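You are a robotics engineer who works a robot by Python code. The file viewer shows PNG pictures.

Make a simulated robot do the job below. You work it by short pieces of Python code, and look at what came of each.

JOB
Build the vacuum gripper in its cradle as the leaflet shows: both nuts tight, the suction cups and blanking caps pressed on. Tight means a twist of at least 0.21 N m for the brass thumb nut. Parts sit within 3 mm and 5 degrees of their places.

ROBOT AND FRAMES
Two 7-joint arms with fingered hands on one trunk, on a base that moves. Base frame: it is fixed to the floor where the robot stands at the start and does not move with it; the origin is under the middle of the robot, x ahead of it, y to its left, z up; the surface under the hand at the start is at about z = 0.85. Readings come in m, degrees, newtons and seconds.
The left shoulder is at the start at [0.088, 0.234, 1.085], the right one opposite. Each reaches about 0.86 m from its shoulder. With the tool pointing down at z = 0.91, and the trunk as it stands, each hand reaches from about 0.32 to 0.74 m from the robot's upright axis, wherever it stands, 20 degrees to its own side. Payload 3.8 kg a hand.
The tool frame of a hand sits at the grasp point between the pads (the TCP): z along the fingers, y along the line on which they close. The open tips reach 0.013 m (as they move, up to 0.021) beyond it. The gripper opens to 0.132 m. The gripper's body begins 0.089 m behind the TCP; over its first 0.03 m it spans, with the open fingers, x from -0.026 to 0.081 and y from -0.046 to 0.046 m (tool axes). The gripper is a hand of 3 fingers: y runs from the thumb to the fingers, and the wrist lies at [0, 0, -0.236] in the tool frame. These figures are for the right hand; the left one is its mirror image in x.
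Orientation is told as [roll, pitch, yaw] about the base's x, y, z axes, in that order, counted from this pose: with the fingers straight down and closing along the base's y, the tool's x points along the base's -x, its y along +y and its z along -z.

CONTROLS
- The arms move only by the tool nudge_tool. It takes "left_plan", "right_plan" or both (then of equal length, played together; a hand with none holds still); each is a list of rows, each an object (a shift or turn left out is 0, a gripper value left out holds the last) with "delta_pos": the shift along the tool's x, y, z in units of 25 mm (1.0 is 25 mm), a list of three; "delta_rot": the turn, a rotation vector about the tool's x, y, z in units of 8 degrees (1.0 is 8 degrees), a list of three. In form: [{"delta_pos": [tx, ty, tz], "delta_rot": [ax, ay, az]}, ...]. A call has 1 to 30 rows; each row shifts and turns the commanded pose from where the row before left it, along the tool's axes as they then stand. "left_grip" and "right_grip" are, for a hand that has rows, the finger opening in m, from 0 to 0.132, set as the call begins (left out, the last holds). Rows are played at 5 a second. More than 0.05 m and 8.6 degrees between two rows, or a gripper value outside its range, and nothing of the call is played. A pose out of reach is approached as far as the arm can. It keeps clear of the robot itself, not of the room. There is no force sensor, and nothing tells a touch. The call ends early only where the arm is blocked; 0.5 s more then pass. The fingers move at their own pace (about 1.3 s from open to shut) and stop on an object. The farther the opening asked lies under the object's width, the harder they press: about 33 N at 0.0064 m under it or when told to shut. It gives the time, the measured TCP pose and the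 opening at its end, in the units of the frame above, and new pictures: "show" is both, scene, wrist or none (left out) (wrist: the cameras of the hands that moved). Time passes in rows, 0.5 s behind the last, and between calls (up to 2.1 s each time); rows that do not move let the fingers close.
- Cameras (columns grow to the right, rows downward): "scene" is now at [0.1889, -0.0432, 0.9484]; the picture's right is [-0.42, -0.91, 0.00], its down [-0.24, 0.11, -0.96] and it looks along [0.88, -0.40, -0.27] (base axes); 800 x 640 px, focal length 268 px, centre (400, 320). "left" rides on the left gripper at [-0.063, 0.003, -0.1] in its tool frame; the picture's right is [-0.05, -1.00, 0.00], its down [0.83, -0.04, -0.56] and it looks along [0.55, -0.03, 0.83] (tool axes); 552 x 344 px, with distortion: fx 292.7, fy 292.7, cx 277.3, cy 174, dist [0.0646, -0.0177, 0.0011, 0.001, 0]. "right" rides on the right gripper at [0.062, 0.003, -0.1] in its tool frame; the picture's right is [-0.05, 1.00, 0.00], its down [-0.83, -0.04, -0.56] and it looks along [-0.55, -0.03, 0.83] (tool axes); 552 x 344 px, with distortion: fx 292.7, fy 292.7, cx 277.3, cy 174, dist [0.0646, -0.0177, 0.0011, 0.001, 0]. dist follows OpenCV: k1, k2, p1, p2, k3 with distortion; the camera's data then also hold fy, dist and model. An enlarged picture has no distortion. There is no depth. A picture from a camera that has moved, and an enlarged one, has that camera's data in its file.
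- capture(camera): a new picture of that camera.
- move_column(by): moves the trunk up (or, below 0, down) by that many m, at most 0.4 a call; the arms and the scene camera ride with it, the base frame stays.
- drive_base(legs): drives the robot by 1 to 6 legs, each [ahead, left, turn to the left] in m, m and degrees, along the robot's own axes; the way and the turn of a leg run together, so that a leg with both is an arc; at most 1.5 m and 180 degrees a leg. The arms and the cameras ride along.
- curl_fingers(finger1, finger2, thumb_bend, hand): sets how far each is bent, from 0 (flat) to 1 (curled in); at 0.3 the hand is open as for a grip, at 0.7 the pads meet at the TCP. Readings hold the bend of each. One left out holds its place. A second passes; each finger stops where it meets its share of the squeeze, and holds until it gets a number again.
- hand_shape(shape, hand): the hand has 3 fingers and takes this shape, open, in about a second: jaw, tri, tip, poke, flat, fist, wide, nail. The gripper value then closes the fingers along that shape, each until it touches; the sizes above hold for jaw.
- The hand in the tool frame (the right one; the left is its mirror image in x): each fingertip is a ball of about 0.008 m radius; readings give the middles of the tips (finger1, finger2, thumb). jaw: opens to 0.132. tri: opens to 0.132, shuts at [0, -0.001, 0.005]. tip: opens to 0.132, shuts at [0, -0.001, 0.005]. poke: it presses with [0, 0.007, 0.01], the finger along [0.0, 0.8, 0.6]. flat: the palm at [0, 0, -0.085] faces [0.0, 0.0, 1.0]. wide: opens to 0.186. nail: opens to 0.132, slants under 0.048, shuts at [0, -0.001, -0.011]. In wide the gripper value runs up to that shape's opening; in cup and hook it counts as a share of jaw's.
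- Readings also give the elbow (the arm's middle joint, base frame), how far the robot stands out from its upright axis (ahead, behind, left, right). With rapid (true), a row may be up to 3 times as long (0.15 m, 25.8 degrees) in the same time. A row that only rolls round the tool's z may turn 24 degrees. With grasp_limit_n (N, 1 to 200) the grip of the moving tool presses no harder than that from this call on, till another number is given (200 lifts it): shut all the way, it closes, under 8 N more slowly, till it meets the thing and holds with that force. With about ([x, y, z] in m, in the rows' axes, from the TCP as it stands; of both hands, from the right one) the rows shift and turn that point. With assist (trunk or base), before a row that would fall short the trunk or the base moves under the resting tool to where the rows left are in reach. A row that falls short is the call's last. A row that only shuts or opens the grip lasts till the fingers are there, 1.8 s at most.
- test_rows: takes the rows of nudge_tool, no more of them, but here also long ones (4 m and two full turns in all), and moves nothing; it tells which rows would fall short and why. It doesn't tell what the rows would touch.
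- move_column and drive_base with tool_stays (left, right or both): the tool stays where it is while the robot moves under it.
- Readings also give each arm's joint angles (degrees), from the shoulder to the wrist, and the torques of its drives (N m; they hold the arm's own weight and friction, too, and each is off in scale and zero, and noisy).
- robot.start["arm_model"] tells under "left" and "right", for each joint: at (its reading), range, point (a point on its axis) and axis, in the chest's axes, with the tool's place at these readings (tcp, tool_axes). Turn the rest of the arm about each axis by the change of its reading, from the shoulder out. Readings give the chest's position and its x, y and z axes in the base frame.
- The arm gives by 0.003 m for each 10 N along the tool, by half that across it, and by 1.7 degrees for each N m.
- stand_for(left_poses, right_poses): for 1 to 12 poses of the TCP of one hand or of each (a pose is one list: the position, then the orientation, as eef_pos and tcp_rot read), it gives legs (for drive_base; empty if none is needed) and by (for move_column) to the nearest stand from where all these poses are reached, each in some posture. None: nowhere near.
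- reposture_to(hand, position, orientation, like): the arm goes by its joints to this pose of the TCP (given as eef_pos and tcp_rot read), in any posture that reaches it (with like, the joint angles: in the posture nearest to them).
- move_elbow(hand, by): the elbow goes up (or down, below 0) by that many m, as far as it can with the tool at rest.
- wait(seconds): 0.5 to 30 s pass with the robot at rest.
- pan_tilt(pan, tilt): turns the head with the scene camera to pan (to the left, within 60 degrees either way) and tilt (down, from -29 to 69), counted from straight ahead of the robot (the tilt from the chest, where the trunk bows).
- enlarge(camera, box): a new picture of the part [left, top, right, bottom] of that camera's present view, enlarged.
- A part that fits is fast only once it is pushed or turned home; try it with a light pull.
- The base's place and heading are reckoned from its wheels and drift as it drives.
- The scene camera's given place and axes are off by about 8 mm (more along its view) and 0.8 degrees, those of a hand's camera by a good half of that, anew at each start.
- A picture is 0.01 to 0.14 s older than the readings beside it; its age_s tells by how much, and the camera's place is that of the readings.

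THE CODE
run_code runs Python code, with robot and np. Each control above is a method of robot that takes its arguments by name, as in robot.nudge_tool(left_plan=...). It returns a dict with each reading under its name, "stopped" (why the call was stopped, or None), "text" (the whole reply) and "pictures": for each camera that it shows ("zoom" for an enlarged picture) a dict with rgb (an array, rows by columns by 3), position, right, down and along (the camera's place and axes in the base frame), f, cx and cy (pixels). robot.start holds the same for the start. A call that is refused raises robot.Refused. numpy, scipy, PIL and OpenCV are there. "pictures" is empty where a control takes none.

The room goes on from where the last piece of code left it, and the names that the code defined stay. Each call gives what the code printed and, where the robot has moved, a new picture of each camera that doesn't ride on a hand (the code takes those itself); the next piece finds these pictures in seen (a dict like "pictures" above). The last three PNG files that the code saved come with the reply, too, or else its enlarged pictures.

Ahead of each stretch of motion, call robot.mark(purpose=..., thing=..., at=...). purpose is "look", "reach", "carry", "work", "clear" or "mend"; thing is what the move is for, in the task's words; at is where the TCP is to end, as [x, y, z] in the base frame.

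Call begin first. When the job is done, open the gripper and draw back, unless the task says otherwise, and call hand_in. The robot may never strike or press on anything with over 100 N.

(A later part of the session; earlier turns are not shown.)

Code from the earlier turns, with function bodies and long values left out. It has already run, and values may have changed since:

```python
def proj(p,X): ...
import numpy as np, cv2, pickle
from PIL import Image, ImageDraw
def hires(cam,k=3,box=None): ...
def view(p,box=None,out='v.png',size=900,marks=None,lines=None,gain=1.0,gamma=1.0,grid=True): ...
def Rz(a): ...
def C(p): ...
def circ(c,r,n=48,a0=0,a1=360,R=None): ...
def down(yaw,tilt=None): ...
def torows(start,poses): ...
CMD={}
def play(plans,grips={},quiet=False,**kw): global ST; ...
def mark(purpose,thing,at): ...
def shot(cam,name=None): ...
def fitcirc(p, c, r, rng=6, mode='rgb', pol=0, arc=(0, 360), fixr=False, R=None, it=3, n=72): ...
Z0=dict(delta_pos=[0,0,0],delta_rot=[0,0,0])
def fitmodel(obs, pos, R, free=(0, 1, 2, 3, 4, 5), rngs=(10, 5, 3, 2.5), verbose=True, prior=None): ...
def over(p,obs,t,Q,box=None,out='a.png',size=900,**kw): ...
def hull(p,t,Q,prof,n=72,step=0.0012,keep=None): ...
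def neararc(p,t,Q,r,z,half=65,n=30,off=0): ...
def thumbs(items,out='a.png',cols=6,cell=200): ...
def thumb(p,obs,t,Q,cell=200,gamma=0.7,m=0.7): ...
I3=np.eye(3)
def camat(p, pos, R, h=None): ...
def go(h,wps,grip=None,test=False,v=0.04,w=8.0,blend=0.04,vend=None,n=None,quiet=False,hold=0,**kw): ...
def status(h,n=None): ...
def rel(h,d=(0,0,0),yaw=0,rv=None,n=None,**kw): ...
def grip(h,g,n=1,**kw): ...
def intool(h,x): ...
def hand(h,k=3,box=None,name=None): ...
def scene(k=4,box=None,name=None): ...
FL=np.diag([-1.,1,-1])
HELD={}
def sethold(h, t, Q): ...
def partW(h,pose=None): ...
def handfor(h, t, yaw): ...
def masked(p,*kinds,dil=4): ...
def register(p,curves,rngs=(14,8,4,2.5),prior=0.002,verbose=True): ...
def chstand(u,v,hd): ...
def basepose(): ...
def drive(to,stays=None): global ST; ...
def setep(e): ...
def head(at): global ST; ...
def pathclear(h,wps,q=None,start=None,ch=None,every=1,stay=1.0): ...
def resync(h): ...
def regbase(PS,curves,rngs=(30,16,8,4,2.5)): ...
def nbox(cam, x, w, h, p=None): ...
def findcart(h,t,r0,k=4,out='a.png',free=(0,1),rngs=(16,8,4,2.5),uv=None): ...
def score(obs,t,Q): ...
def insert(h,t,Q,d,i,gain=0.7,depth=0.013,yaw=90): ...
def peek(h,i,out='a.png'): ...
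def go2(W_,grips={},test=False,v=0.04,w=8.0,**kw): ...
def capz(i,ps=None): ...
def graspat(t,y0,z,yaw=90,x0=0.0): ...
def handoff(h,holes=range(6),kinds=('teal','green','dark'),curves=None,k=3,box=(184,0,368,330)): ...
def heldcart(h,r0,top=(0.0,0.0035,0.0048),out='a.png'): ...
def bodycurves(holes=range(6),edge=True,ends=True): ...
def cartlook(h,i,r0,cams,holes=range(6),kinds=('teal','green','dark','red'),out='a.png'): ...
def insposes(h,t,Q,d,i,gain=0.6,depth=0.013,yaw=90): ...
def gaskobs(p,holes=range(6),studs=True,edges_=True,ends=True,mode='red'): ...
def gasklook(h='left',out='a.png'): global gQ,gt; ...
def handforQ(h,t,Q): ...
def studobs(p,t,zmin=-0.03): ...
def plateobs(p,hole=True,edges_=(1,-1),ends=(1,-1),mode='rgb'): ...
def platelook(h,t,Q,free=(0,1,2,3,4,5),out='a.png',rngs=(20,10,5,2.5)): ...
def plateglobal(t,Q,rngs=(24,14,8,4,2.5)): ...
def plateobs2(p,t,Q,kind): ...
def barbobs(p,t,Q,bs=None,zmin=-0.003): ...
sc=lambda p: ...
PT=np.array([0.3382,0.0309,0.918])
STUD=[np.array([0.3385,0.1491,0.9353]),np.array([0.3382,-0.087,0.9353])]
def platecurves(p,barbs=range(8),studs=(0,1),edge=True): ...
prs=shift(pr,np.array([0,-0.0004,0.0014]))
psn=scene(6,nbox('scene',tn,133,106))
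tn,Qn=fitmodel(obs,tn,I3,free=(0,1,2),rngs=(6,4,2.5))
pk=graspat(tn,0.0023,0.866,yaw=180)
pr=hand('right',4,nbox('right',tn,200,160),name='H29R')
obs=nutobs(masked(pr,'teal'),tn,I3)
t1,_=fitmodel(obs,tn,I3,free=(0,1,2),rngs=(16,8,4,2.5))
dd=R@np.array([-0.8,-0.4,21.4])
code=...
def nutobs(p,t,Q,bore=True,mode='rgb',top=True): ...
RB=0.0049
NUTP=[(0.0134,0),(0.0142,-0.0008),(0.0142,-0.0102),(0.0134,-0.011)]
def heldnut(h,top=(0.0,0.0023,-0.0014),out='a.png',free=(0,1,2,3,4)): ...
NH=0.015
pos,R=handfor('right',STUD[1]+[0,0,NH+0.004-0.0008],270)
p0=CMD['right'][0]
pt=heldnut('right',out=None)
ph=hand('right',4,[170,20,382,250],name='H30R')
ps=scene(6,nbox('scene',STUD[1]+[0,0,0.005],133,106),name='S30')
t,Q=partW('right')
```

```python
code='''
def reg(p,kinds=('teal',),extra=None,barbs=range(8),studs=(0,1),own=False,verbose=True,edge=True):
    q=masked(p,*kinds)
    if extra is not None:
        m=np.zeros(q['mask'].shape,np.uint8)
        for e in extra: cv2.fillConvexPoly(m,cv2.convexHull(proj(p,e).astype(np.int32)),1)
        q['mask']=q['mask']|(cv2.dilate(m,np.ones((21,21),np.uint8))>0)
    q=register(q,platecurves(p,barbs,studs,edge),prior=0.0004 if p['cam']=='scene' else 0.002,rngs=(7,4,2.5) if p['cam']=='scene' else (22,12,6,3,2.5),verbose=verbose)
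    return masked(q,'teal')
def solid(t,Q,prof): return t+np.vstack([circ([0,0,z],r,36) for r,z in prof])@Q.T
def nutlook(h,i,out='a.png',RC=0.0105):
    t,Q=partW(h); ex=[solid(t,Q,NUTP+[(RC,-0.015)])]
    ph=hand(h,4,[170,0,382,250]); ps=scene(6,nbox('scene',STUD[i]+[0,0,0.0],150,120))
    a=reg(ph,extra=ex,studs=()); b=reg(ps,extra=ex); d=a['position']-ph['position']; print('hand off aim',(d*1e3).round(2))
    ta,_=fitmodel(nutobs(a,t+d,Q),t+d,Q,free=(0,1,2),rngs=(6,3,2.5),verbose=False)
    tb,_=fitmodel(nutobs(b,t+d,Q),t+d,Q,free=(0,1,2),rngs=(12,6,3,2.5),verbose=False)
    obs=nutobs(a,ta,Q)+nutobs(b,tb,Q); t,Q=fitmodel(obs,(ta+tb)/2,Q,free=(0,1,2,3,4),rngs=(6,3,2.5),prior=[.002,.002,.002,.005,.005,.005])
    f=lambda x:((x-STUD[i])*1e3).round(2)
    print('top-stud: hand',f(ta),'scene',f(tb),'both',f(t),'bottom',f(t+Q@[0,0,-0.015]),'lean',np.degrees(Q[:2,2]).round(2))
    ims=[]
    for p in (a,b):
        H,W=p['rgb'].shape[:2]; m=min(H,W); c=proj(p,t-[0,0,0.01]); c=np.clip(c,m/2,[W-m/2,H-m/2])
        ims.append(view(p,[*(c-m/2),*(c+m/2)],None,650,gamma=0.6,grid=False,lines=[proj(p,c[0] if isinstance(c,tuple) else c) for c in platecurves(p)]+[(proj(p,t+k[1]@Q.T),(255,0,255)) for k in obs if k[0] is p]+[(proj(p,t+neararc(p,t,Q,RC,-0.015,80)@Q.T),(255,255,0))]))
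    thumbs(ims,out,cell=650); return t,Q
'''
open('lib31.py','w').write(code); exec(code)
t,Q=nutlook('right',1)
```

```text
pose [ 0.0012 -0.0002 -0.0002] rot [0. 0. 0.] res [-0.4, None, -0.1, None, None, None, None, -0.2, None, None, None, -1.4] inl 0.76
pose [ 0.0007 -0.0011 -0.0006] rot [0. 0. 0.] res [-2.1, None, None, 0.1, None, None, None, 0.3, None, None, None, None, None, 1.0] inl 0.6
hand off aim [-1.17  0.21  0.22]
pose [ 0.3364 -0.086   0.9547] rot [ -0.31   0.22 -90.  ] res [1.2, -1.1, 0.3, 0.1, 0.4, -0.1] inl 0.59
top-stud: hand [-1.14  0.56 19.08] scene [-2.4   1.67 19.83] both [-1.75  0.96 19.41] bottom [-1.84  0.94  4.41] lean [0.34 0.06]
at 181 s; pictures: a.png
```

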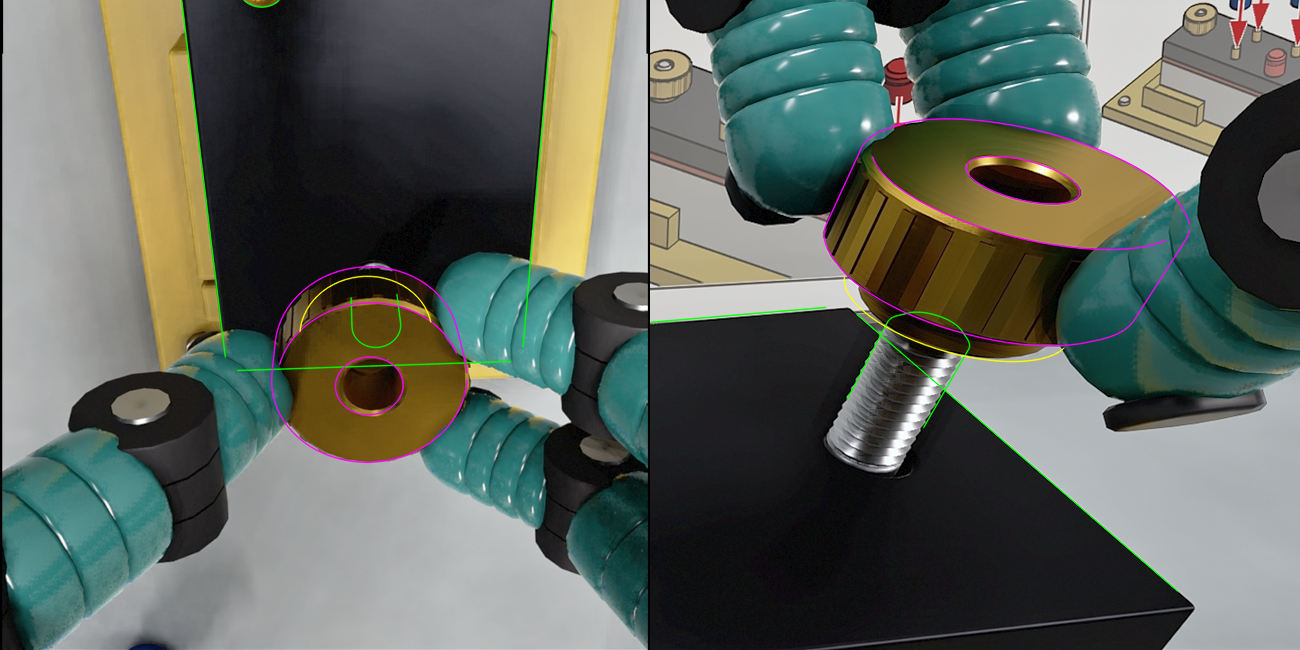

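```python
code='''
def sceneW(k,box,extra=None,barbs=range(8),studs=(0,1),kinds=('teal',),verbose=False):
    # a zoomed scene picture, registered on the whole plate
    p0=C(shot('scene')); A=proj(p0,PT+np.array([[a,b,c] for a in(-.03,.03) for b in(-.14,.14) for c in(-.015,.02)]))
    bx=[max(0,A[:,0].min()-10),max(0,A[:,1].min()-10),min(800,A[:,0].max()+10),min(640,A[:,1].max()+10)]
    w=scene(3,bx); q=masked(w,*kinds)
    if extra is not None:
        m=np.zeros(q['mask'].shape,np.uint8)
        for e in extra: cv2.fillConvexPoly(m,cv2.convexHull(proj(w,e).astype(np.int32)),1)
        q['mask']=q['mask']|(cv2.dilate(m,np.ones((13,13),np.uint8))>0)
    c0=w['position']; obs=[(q,c[0]-c0,c[1]) if isinstance(c,tuple) else (q,c-c0) for c in platecurves(w,barbs,studs)]
    t,Q=fitmodel(obs,c0,I3,rngs=(8,4,2.5),prior=[.0004]*3+[.001]*3,verbose=verbose)
    p=dict(scene(k,box)); p['position']=c0+Q.T@(p['position']-t)
    for kk in ('right','down','along'): p[kk]=Q.T@p[kk]
    if verbose: print('scene moved',((p['position']-c0)*1e3).round(2))
    return p
def nutlook(h,i,out='a.png',RC=0.0095,studs=(0,1)):
    t,Q=partW(h); ex=[solid(t,Q,NUTP+[(RC,-0.015)])]
    ph=hand(h,4,[170,0,382,250]); b=masked(sceneW(6,nbox('scene',STUD[i]+[0,0,0.0],150,120),extra=ex,studs=studs,verbose=True),'teal')
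    a=reg(ph,extra=ex,studs=()); d=a['position']-ph['position']; print('hand off aim',(d*1e3).round(2))
    ta,_=fitmodel(nutobs(a,t+d,Q),t+d,Q,free=(0,1,2),rngs=(6,3,2.5),verbose=False)
    tb,_=fitmodel(nutobs(b,t+d,Q),t+d,Q,free=(0,1,2),rngs=(12,6,3,2.5),verbose=False)
    obs=nutobs(a,ta,Q)+nutobs(b,tb,Q); t,Q=fitmodel(obs,(ta+tb)/2,Q,free=(0,1,2,3,4),rngs=(6,3,2.5),prior=[.002,.002,.002,.005,.005,.005])
    f=lambda x:((x-STUD[i])*1e3).round(2)
    print('top-stud: hand',f(ta),'scene',f(tb),'both',f(t),'bottom',f(t+Q@[0,0,-0.015]),'lean',np.degrees(Q[:2,2]).round(2))
    ims=[]
    for p in (a,b):
        H,W=p['rgb'].shape[:2]; m=min(H,W); c=proj(p,t-[0,0,0.01]); c=np.clip(c,m/2,[W-m/2,H-m/2])
        ims.append(view(p,[*(c-m/2),*(c+m/2)],None,650,gamma=0.6,grid=False,lines=[proj(p,c[0] if isinstance(c,tuple) else c) for c in platecurves(p)]+[(proj(p,t+k[1]@Q.T),(255,0,255)) for k in obs if k[0] is p]+[(proj(p,t+neararc(p,t,Q,RC,-0.015,80)@Q.T),(255,255,0))]))
    thumbs(ims,out,cell=650); return t,Q
'''
open('lib32.py','w').write(code); exec(code)
rel('right',(0.85,-0.25,-3),n=2)
t,Q=nutlook('right',1)
```

```text
right cmd [ 0.3363 -0.0875  0.9518] yaw -90.0 read-cmd [-0.5  0.   1.2] [ 0.1 -0.3  0. ] gap 0.0192 rows 2 t 182.0  
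   q [95.1, 44.2, -76.4, 114.5, -88.1, 85.2, -115.4] tq [18.06, 5.06, 8.87, -0.67, -0.03, -0.05, -0.02] elbow [ 0.18 -0.34  1.21] tips [[11.6, 19.2, 5.0], [-12.1, 17.0, 5.1], [-0.4, -18.4, 4.0]]
pose [0.2258 0.0434 1.0272] rot [0.03 0.52 0.02] res [-0.3, 0.5, 0.2, -0.2, 0.4, 0.3, 0.3, 0.1, -0.7, -0.4, -0.5, -0.6, 0.2, 0.4] inl 0.79
scene moved [-0.96  0.19 -1.09]
pose [ 0.0007 -0.0011 -0.0006] rot [0. 0. 0.] res [-0.3, None, 0.1, None, None, None, None, -0.4, None, None, None, -1.3] inl 0.8
hand off aim [-0.75  1.09  0.61]
pose [ 0.3381 -0.0861  0.9515] rot [  0.54  -0.15 -90.  ] res [0.2, -0.0, 1.1, 0.8, 0.1, -0.1] inl 0.56
top-stud: hand [ 0.13  1.15 16.36] scene [-0.9   1.41 16.6 ] both [-0.13  0.91 16.22] bottom [-0.01  0.98  1.22] lean [-0.44 -0.25]
at 182 s; pictures: scene, a.png
```

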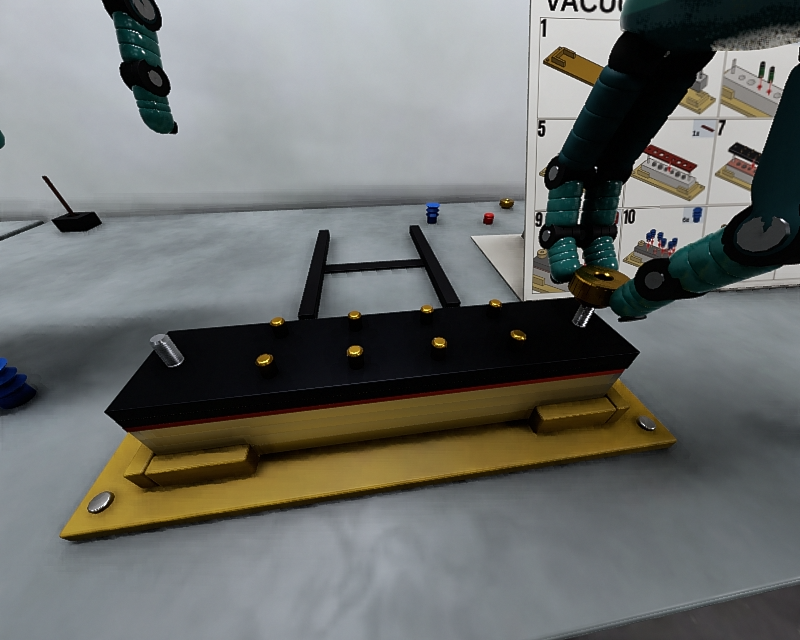

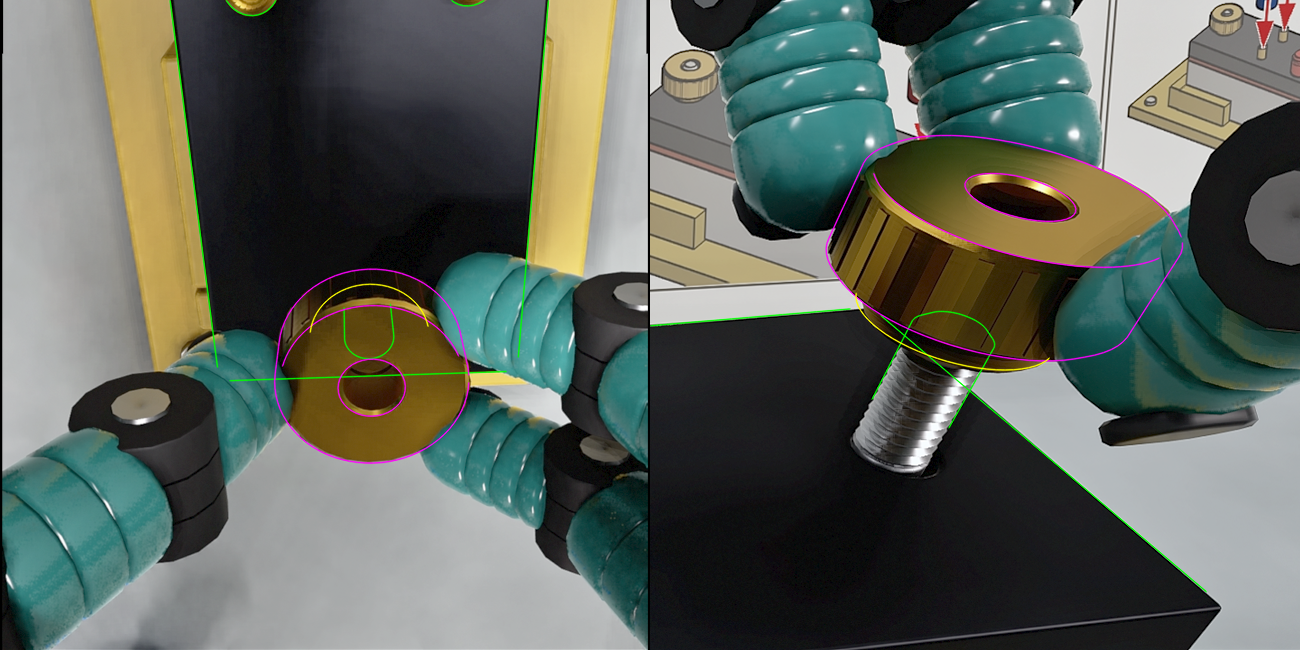

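```python
rel('right',(0,-0.3,-5.5),n=4)
h0=HELD['right']; pt=heldnut('right',out=None)
t,Q=nutlook('right',1)
```

```text
right cmd [ 0.3363 -0.0878  0.9463] yaw -90.0 read-cmd [-0.7 -1.3  0.1] [ 0.1 -0.3  0. ] gap 0.0192 rows 4 t 183.0  
   q [94.5, 44.1, -76.8, 114.6, -88.8, 84.8, -115.3] tq [17.24, 4.89, 8.13, 0.3, 0.4, -0.07, -0.02] elbow [ 0.18 -0.34  1.21] tips [[11.6, 19.2, 5.0], [-12.1, 17.0, 5.1], [-0.4, -18.4, 4.0]]
pose [-0.0006  0.0029 -0.0005] rot [ 1.04 -0.84  0.  ] res [0.7, 0.3, 0.1] inl 0.63
lean [-0.84 -1.04]
pose [0.2257 0.0432 1.0272] rot [0.03 0.51 0.01] res [-0.4, 0.4, 0.2, -0.4, 0.3, 0.4, 0.3, 0.0, -0.6, -0.4, -0.5, -0.7, 0.4, 0.9] inl 0.81
scene moved [-0.82  0.22 -1.12]
pose [ 0.0008 -0.0008 -0.0006] rot [0. 0. 0.] res [-0.1, None, 0.0, -0.3, None, None, None, -0.3, None, None, None, -1.3] inl 0.82
hand off aim [-0.85  0.84  0.65]
pose [ 0.3381 -0.0868  0.946 ] rot [ -0.32  -1.55 -89.99] res [1.0, -0.5, 1.6, 0.2, 0.2, -0.3] inl 0.58
top-stud: hand [ 0.16  0.67 11.18] scene [-0.78  0.8  11.18] both [-0.06  0.16 10.72] bottom [ 0.14 -0.15 -4.27] lean [-0.78  1.19]
at 183 s; pictures: scene, a.png
```

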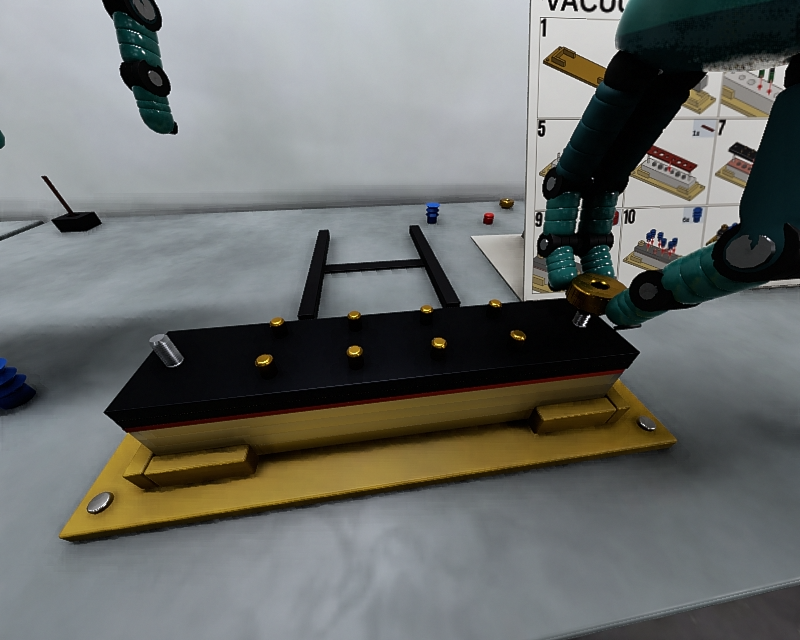

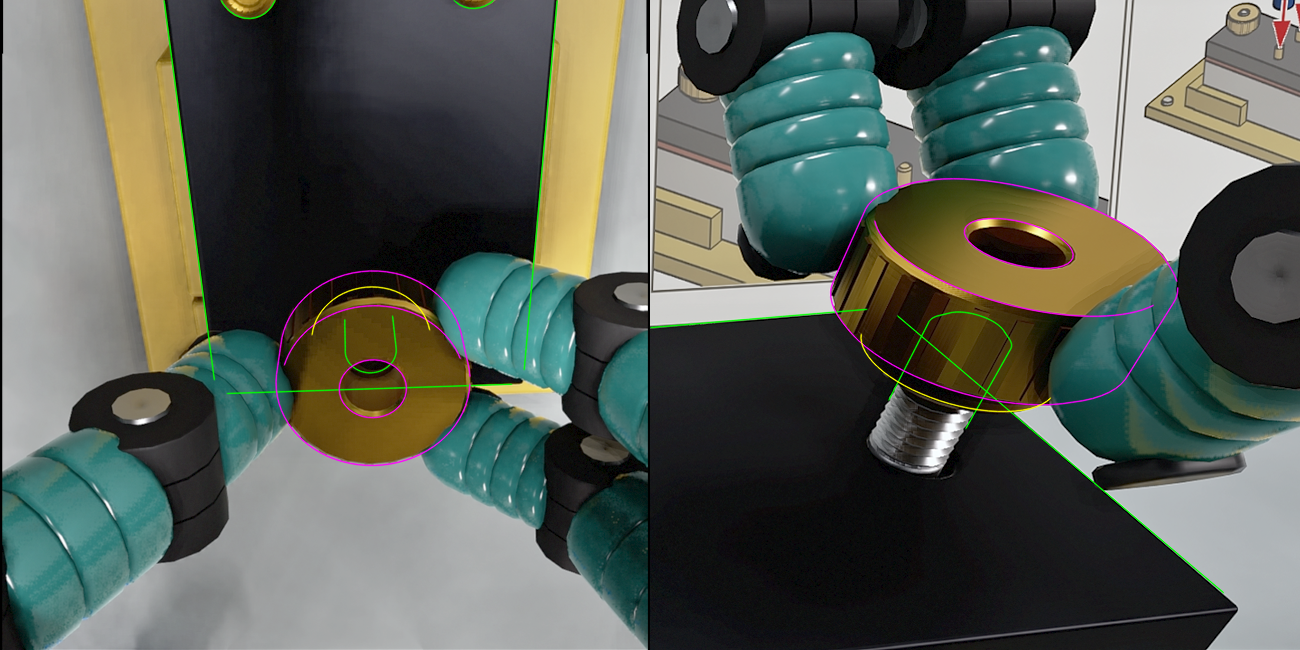

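```python
code='''
def nutz(i,t0,out=None,free=(2,),rngs=(24,12,6,3,2.5),cell=600):
    ex=[solid(t0,I3,NUTP+[(0.0095,-0.015)])]
    b=masked(sceneW(6,nbox('scene',STUD[i]+[0,0,-0.002],133,106),extra=ex,studs=NST[0]),'teal'); best=None
    for dz in (0,0.002,0.004,-0.002,0.006):
        t=np.array(t0)+[0,0,dz]; t,Q=fitmodel(nutobs(b,t,I3),t,I3,free=(0,1,2),rngs=(10,5,3,2.5),verbose=False,prior=[.0001,.0001,.01,1,1,1]); sc=score(nutobs(b,t,I3),t,Q)
        if best is None or sc>best[0]: best=(sc,t)
    t=best[1]; obs=nutobs(b,t,I3); print('nut top - stud mm',((t-STUD[i])*1e3).round(2),'gap over plate mm',round((t[2]-0.015-PT[2])*1e3,2))
    im=thumb(b,obs,t,I3,cell,gamma=0.6,m=0.85)
    if out: Image.fromarray(im).save(out)
    return t,im
NST=[(0,)]
'''
open('lib33.py','w').write(code); exec(code)
tz,_=nutz(1,STUD[1]+[0,0,0.0108])
rel('right',(0,0,-6),n=4)
tz,_=nutz(1,tz-[0,0,0.006],'a.png'); pt=heldnut('right',out='b.png')
```

```text
nut top - stud mm [-0.03  0.02 10.52] gap over plate mm 12.82
right cmd [ 0.3363 -0.0878  0.9403] yaw -90.0 read-cmd [ 0.5 -0.6  1.2] [ 0.1 -0.4  0. ] gap 0.0192 rows 4 t 183.9  
   q [94.1, 44.0, -77.1, 114.8, -89.5, 84.4, -115.2] tq [16.75, 3.57, 7.85, 0.28, 0.47, 0.0, -0.04] elbow [ 0.18 -0.34  1.2 ] tips [[11.6, 19.2, 5.0], [-12.1, 17.0, 5.1], [-0.4, -18.4, 4.0]]
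nut top - stud mm [-1.07  0.71  6.2 ] gap over plate mm 8.5
pose [-0.0001  0.0029 -0.0013] rot [ 0.74 -0.58  0.  ] res [0.5, 0.5, 0.2] inl 0.55
lean [-0.58 -0.74]
at 184 s; pictures: scene, a.png, b.png
```

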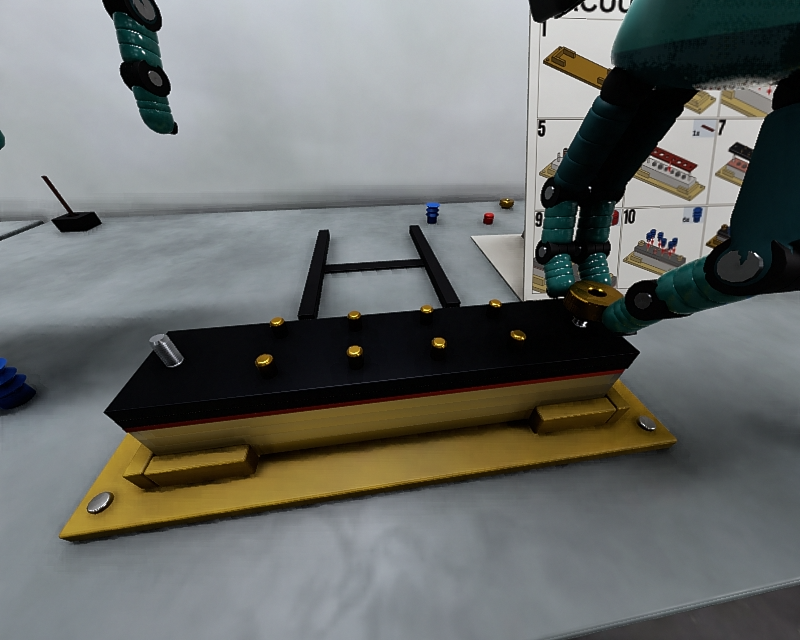

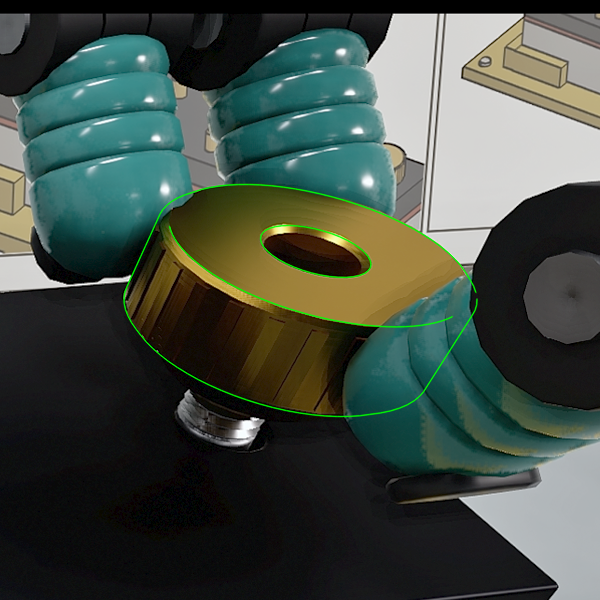

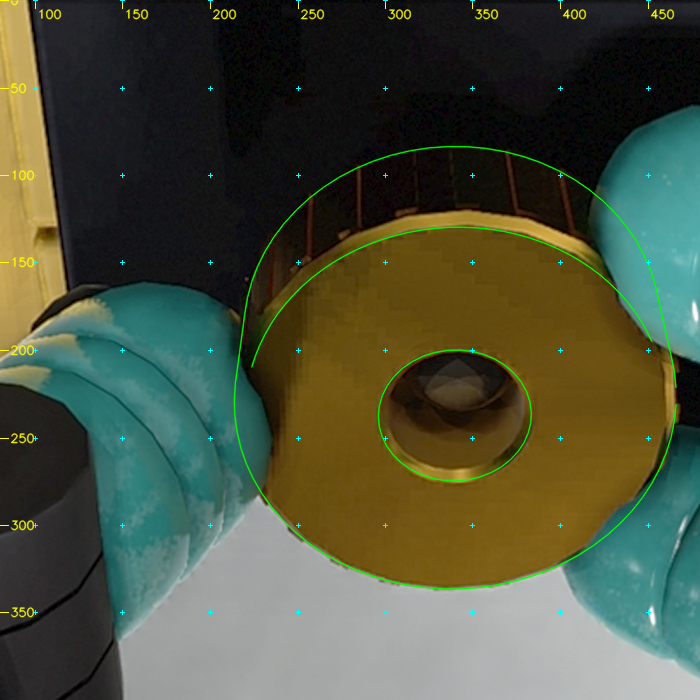

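```python
code='''
def nutz(i,z0,out=None,cell=600):
    t0=STUD[i]+[0,0,z0*1e-3]; ex=[solid(t0,I3,NUTP+[(0.0095,-0.015)])]
    b=masked(sceneW(6,nbox('scene',STUD[i]+[0,0,-0.002],133,106),extra=ex,studs=NST[0]),'teal'); best=None
    v=STUD[i]-b['position']; Qv=Rz(np.degrees(np.arctan2(v[1],v[0])))
    for dz in (0,0.001,-0.001,0.002,0.004,-0.002,0.006):
        t=np.array(t0)+[0,0,dz]; t,Q=fitmodel(nutobs(b,t,I3),t,I3,free=(2,),rngs=(10,5,3,2.5),verbose=False); sc=score(nutobs(b,t,I3),t,Q)
        if best is None or sc>best[0]: best=(sc,t)
    t=best[1]; obs=nutobs(b,t,I3)
    t2,_=fitmodel([(b,circ([0,0,0],RB,40))],t,I3,free=(2,),rngs=(4,2.5),verbose=False)
    print('nut top over stud tip mm',round((t[2]-STUD[i][2])*1e3,2),'(bore',round((t2[2]-STUD[i][2])*1e3,2),') gap over plate mm',round((t[2]-0.015-PT[2])*1e3,2))
    im=thumb(b,obs,t,I3,cell,gamma=0.6,m=0.85)
    if out: Image.fromarray(im).save(out)
    return (t[2]-STUD[i][2])*1e3
def handoff(h,prof=None,studs=(),barbs=range(8),kinds=('teal',),box=[170,0,382,250]):
    ph=hand(h,4,box); ex=None if prof is None else [solid(*partW(h),prof)]
    a=reg(ph,kinds,extra=ex,studs=studs,barbs=barbs,verbose=False); d=a['position']-ph['position']; print('hand off aim mm',(d*1e3).round(2)); return d
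'''
open('lib34.py','w').write(code); exec(code)
z=nutz(1,5,'a.png'); d=handoff('right',NUTP); print((partW('right')[0]+d-STUD[1])*1e3)
```

```text
nut top over stud tip mm 5.63 (bore 5.63 ) gap over plate mm 7.93
hand off aim mm [-1.22  0.31  0.94]
[-0.2182 -0.4092  4.6704]
at 184 s; pictures: a.png
```

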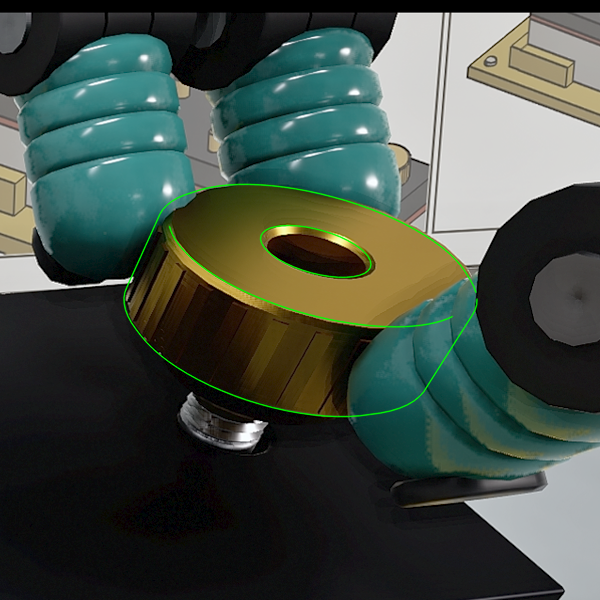

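```python
rel('right',(0.2,0,-2.5),n=2)
z=nutz(1,3.5,'a.png'); d=handoff('right',NUTP); pt=heldnut('right',out=None,free=(0,1,2)); print((partW('right')[0]+d-STUD[1])*1e3)
```

```text
right cmd [ 0.3365 -0.0878  0.9378] yaw -90.0 read-cmd [0.3 0.7 1.8] [-0.  -0.4 -0.1] gap 0.0192 rows 2 t 184.5  
   q [93.9, 43.8, -77.3, 114.6, -89.9, 84.3, -115.2] tq [16.34, 2.15, 7.99, 0.23, 0.45, -0.38, -0.03] elbow [ 0.18 -0.35  1.21] tips [[11.6, 19.2, 5.0], [-12.1, 17.0, 5.1], [-0.4, -18.4, 4.0]]
nut top over stud tip mm 3.81 (bore 3.81 ) gap over plate mm 6.11
hand off aim mm [-0.72  0.26  0.95]
pose [ 0.0001  0.0029 -0.0013] rot [0. 0. 0.] res [0.3, 0.7, 0.1] inl 0.54
lean [0. 0.]
[ 0.5073 -0.6777  2.1387]
at 185 s; pictures: scene, a.png
```

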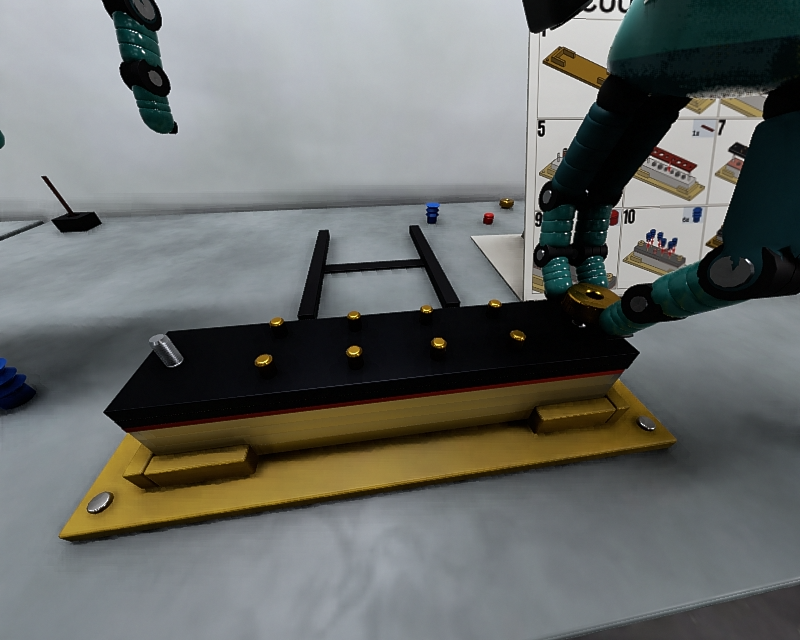

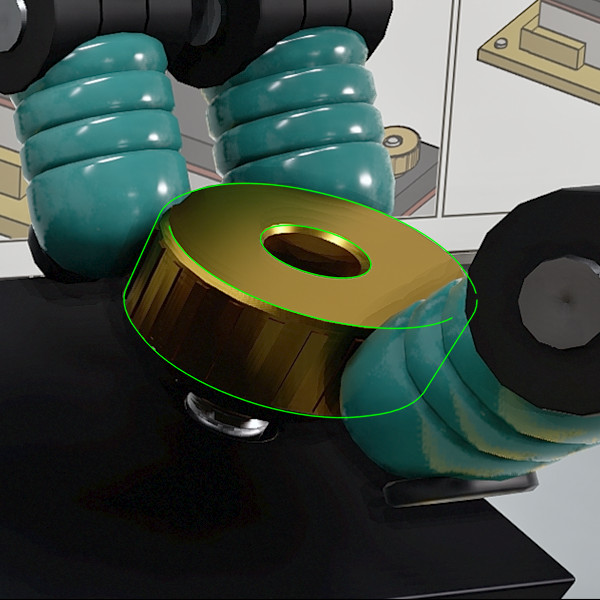

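```python
code='''
def spinposes(h,ang,dz,c,step=20,shift_=(0,0)):
    # turn the hand about the upright line through c
    p,R=CMD[h]; n=max(2,int(np.ceil(abs(ang)/step))+1); pr=np.ones(n); pr[0]=pr[-1]=0.5; s=np.cumsum(pr)/pr.sum(); c=np.r_[c[:2],p[2]]
    return [(c+Rz(ang*x)@(p-c)+np.r_[shift_,dz]*1e-3*x,Rz(ang*x)@R) for x in s]
def spin(h,ang,dz=0,step=20,c=None,grip=None,shift_=(0,0),**kw):
    c=partW(h)[0] if c is None else c
    PO=spinposes(h,ang,dz,c,step,shift_); rows=torows(CMD[h],PO)
    for r in rows:
        if max(abs(r['delta_rot'][0]),abs(r['delta_rot'][1]))<1e-6: r['delta_rot'][0]=r['delta_rot'][1]=0.0
    r=play({h:rows},{h:grip},quiet=True,**kw); CMD[h]=PO[-1]; status(h,len(rows)); return r
'''
open('lib35.py','w').write(code); exec(code)
print(CMD['right'][1])
sethold('right',np.array([-0.0002,0.0029,-0.0012]),I3)
mark('work','brass thumb nut',CMD['right'][0]-[0,0,0.006])
try:
    spin('right',-90,-1.0)
except robot.Refused as e: print('refused',e)
z=nutz(1,2.5,'a.png')
```

```text
[[ 0.  1.  0.]
 [ 1. -0.  0.]
 [ 0.  0. -1.]]
right cmd [ 0.3392 -0.0847  0.9368] yaw 180.0 read-cmd [-0.8 -0.2  1.7] [-0.3  0.1  0. ] gap 0.0189 rows 6 t 186.1  
   q [94.1, 43.0, -77.3, 113.7, -89.7, 84.7, -25.1] tq [16.46, 4.22, 7.23, -0.69, -0.3, -0.24, -0.01] elbow [ 0.19 -0.34  1.2 ] tips [[11.9, 17.7, 4.8], [-12.1, 17.0, 5.1], [-0.4, -18.4, 4.0]]
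nut top over stud tip mm 3.63 (bore 3.68 ) gap over plate mm 5.93
at 186 s; pictures: scene, a.png
```

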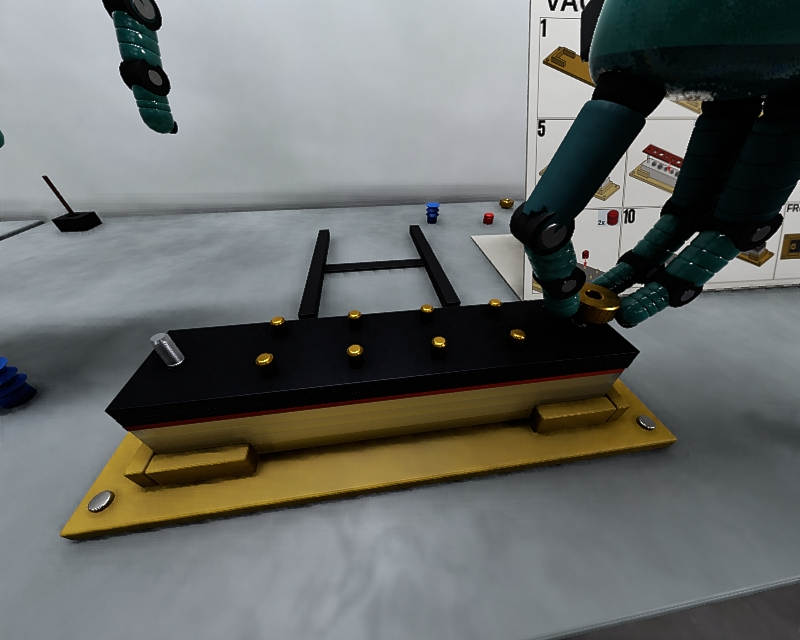

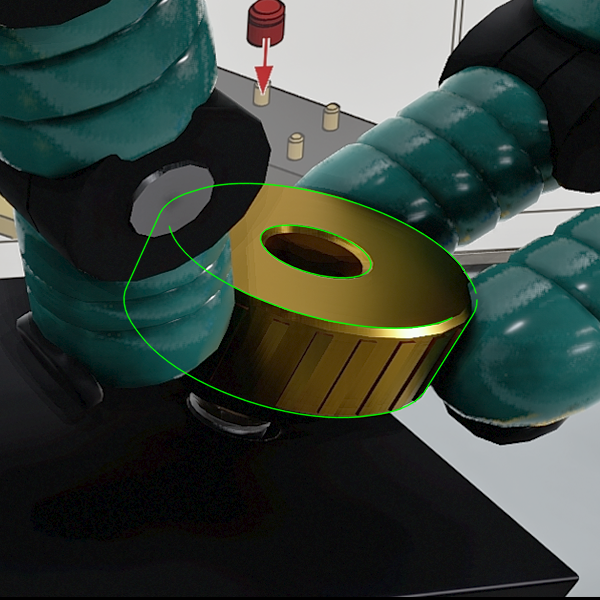

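```python
pt=heldnut('right',out=None,free=(0,1,2))
spin('right',-180,-0.6,c=partW('right')[0])
z=nutz(1,2.5,'a.png'); pt=heldnut('right',out='b.png')
```

```text
pose [-0.0005  0.0028  0.0004] rot [0. 0. 0.] res [0.4, 0.3, -0.2] inl 0.71
lean [0. 0.]
right cmd [ 0.3402 -0.0904  0.9362] yaw -0.0 read-cmd [-0.5  1.6  1.7] [0.4 0.1 0.1] gap 0.019 rows 10 t 188.4  
   q [94.5, 44.0, -78.3, 113.4, -89.0, 83.2, 153.4] tq [15.19, 6.24, 6.82, -0.77, -0.03, 0.36, 0.03] elbow [ 0.18 -0.34  1.21] tips [[11.7, 18.8, 4.9], [-12.1, 17.0, 5.1], [-0.4, -18.4, 4.0]]
nut top over stud tip mm 3.02 (bore 3.06 ) gap over plate mm 5.32
pose [-0.0006  0.003   0.0004] rot [-0.02 -0.21  0.  ] res [0.4, 0.4, -0.0] inl 0.81
lean [-0.21  0.02]
at 188 s; pictures: scene, a.png, b.png
```

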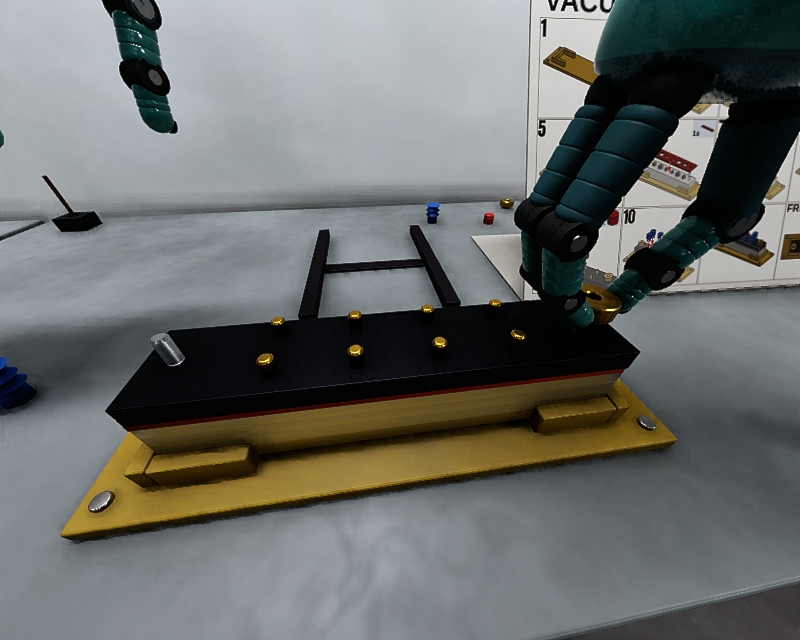

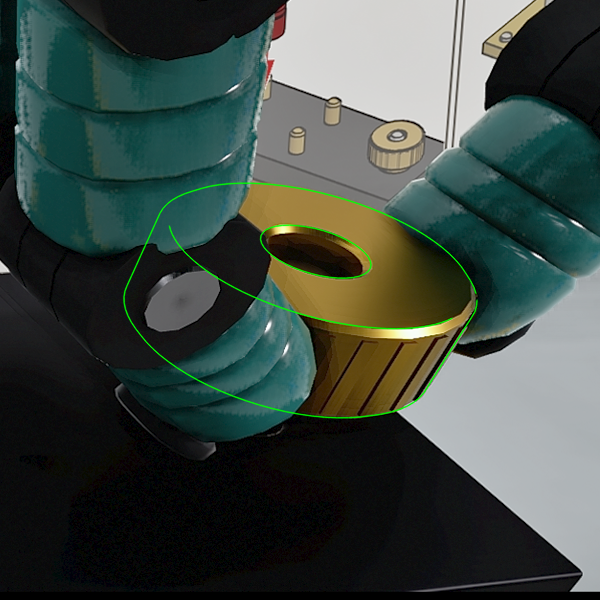

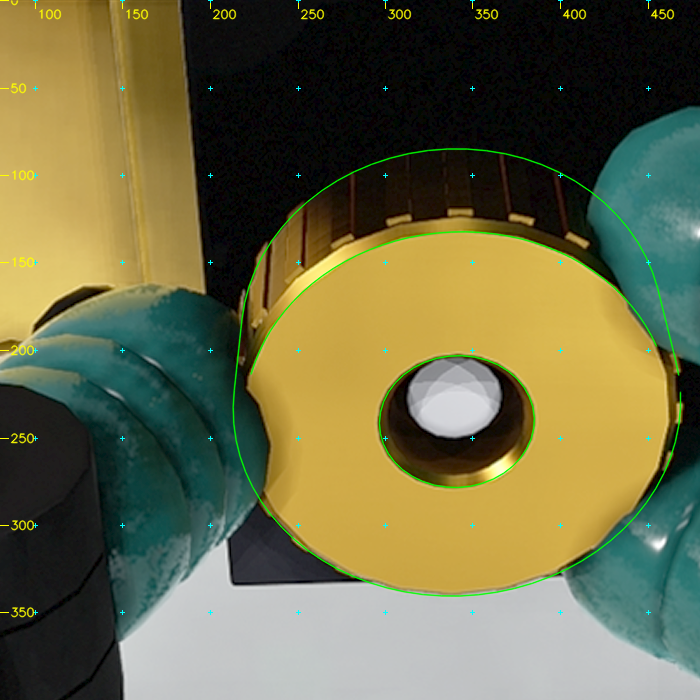

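```python
code='''
def stroke(h,c,back,fwd,up=0.0,force=12,step=22.5):
    for ang,dz,g in ((back,up,0.033),(-fwd,-1.25*fwd/360,0.0)):
        if ang==0: continue
        PO=spinposes(h,ang,dz,c,step); rows=torows(CMD[h],PO)
        for r in rows:
            if max(abs(r['delta_rot'][0]),abs(r['delta_rot'][1]))<1e-6: r['delta_rot'][0]=r['delta_rot'][1]=0.0
        r=play({h:[Z0]+rows},{h:g},quiet=True,grasp_limit_n=force); CMD[h]=PO[-1]; status(h,len(rows))
        if r.get('stopped') or 'short' in r['text']: raise RuntimeError(r['text'])
'''
open('lib36.py','w').write(code); exec(code)
cN=np.array([0.3394,-0.0875,0])
PO=spinposes('right',320,1.5,cN,22.5); print(robot.test_rows(right_plan=torows(CMD['right'],PO))['text'])
print(partW('right')[0])
```

```text
every row is in reach
right fingertips at the last pose, as now bent (base frame): [[0.281, -0.202, 0.933], [0.29, -0.225, 0.933], [0.253, -0.229, 0.934]]
[ 0.3396 -0.0874  0.9366]
at 188 s; pictures: scene
```

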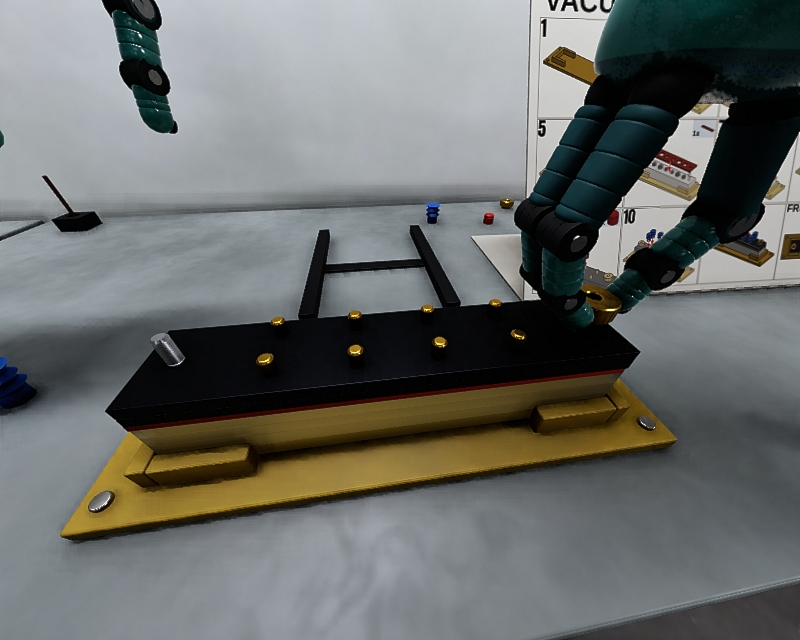

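```python
stroke('right',cN,318,326,up=2.4)
z=nutz(1,1.9,'a.png'); pt=heldnut('right',out='b.png',free=(0,1,2))
```

```text
right cmd [ 0.3381 -0.0902  0.9386] yaw -42.0 read-cmd [-1.3 -0.5  1.5] [0.1 0.  0.2] gap 0.0326 rows 16 t 193.0  
   q [93.3, 44.1, -76.6, 114.2, -89.7, 84.8, -164.3] tq [18.02, 4.45, 8.71, -0.62, 0.05, 0.01, -0.06] elbow [ 0.18 -0.35  1.2 ] tips [[12.0, 24.6, 6.3], [-12.8, 25.0, 6.3], [0.1, -26.1, 4.0]]
right cmd [ 0.3398 -0.0905  0.9375] yaw -8.0 read-cmd [0.2 0.1 0.4] [ 0.3 -0.3  0.1] gap 0.0203 rows 16 t 197.3  
   q [94.7, 44.0, -78.7, 113.8, -89.3, 82.9, 161.8] tq [16.9, 6.0, 8.22, 0.21, 0.4, 0.23, 0.0] elbow [ 0.18 -0.34  1.21] tips [[11.4, 19.3, 4.8], [-11.0, 16.9, 4.8], [-0.3, -18.4, 3.9]]
nut top over stud tip mm 1.92 (bore 1.96 ) gap over plate mm 4.22
pose [-0.0009  0.0033 -0.0006] rot [0. 0. 0.] res [0.4, 0.4, 0.0] inl 0.8
lean [0. 0.]
at 197 s; pictures: scene, a.png, b.png
```

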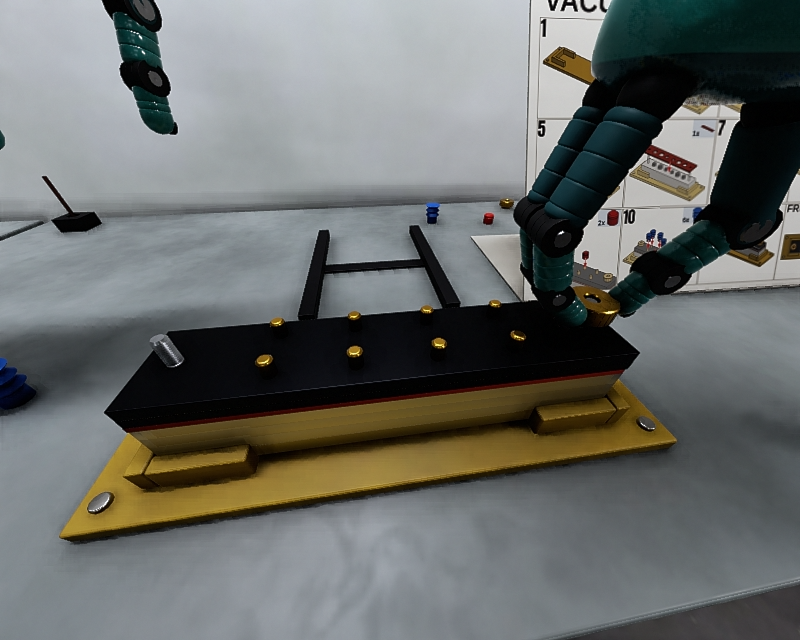

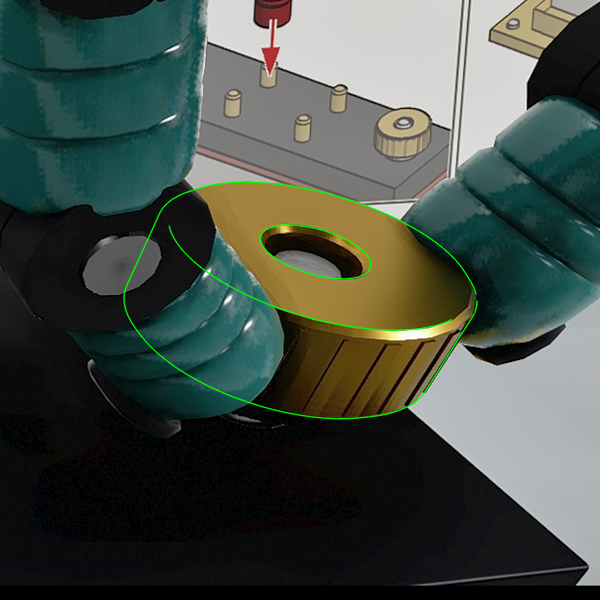

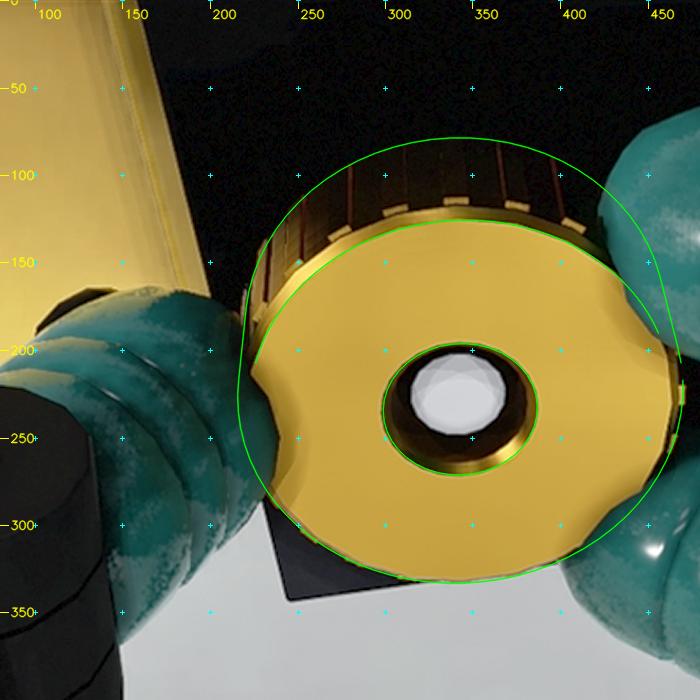

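```python
for k in range(3):
    z0=z; stroke('right',cN,326,326,up=0.2 if k==0 else 0)
    z=nutz(1,z0-1.1,'a.png')
    if z0-z<0.8: break
pt=heldnut('right',out='b.png',free=(0,1,2))
```

```text
right cmd [ 0.3381 -0.0902  0.9377] yaw -42.0 read-cmd [-1.9 -0.2  0.1] [ 0.2 -0.1  0. ] gap 0.0334 rows 16 t 201.9  
   q [93.3, 44.1, -77.0, 114.1, -89.7, 84.5, -164.2] tq [18.46, 4.51, 8.88, -0.58, -0.06, 0.1, -0.04] elbow [ 0.18 -0.35  1.2 ] tips [[11.7, 24.4, 4.7], [-11.9, 25.5, 4.9], [0.6, -26.0, 3.7]]
right cmd [ 0.3398 -0.0905  0.9365] yaw -8.0 read-cmd [-0.4  1.1  0.2] [ 0.1 -0.1  0. ] gap 0.0214 rows 16 t 206.5  
   q [94.4, 43.8, -78.6, 113.4, -89.3, 83.2, 161.6] tq [17.96, 7.42, 8.65, -0.52, -0.4, 0.38, 0.03] elbow [ 0.18 -0.34  1.21] tips [[11.9, 17.3, 4.1], [-11.7, 17.2, 4.6], [-0.1, -18.0, 3.5]]
nut top over stud tip mm 0.81 (bore 0.85 ) gap over plate mm 3.11
right cmd [ 0.3381 -0.0902  0.9365] yaw -42.0 read-cmd [-0.3  0.4  0.7] [ 0.2 -0.1  0.1] gap 0.0315 rows 16 t 210.9  
   q [93.2, 43.9, -77.1, 114.0, -90.1, 84.2, -164.2] tq [17.67, 4.95, 8.43, -0.46, 0.06, 0.0, -0.05] elbow [ 0.18 -0.34  1.2 ] tips [[12.5, 24.0, 5.4], [-11.9, 23.9, 5.0], [0.4, -26.0, 4.9]]
right cmd [ 0.3398 -0.0905  0.9354] yaw -8.0 read-cmd [ 0.8  0.8 -0.3] [ 0.1 -0.3  0.1] gap 0.0178 rows 16 t 215.3  
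   q [94.0, 43.9, -78.6, 113.6, -89.9, 83.0, 161.6] tq [16.71, 6.56, 7.92, 0.1, 0.21, 0.48, -0.02] elbow [ 0.18 -0.34  1.21] tips [[11.8, 18.7, 5.8], [-12.4, 16.7, 4.9], [0.0, -17.1, 3.4]]
nut top over stud tip mm -0.32 (bore -0.28 ) gap over plate mm 1.98
right cmd [ 0.3381 -0.0902  0.9354] yaw -42.0 read-cmd [-2.1  0.6 -0.1] [ 0.2 -0.2  0.1] gap 0.0313 rows 16 t 219.9  
   q [93.1, 43.9, -77.4, 114.3, -90.3, 84.0, -163.8] tq [17.47, 4.92, 8.63, -0.48, 0.0, 0.06, -0.04] elbow [ 0.18 -0.35  1.2 ] tips [[12.1, 25.3, 6.4], [-12.3, 23.4, 6.4], [0.2, -25.0, 3.9]]
right cmd [ 0.3398 -0.0905  0.9343] yaw -8.0 read-cmd [-2.3 -0.   0.2] [-0.1  0.2  0.2] gap 0.0165 rows 16 t 224.6  
   q [93.9, 43.7, -78.7, 113.6, -89.7, 83.3, 161.6] tq [19.64, 4.98, 9.36, -1.33, -0.55, -0.13, 0.09] elbow [ 0.18 -0.34  1.21] tips [[12.1, 12.7, 4.1], [-12.7, 13.7, 4.4], [-0.2, -13.7, 2.8]]
nut top over stud tip mm -1.12 (bore -1.09 ) gap over plate mm 1.18
pose [-0.0042  0.0025  0.0074] rot [0. 0. 0.] res [0.0, -1.1, -0.7] inl 0.48
lean [0. 0.]
at 225 s; pictures: scene, a.png, b.png
```

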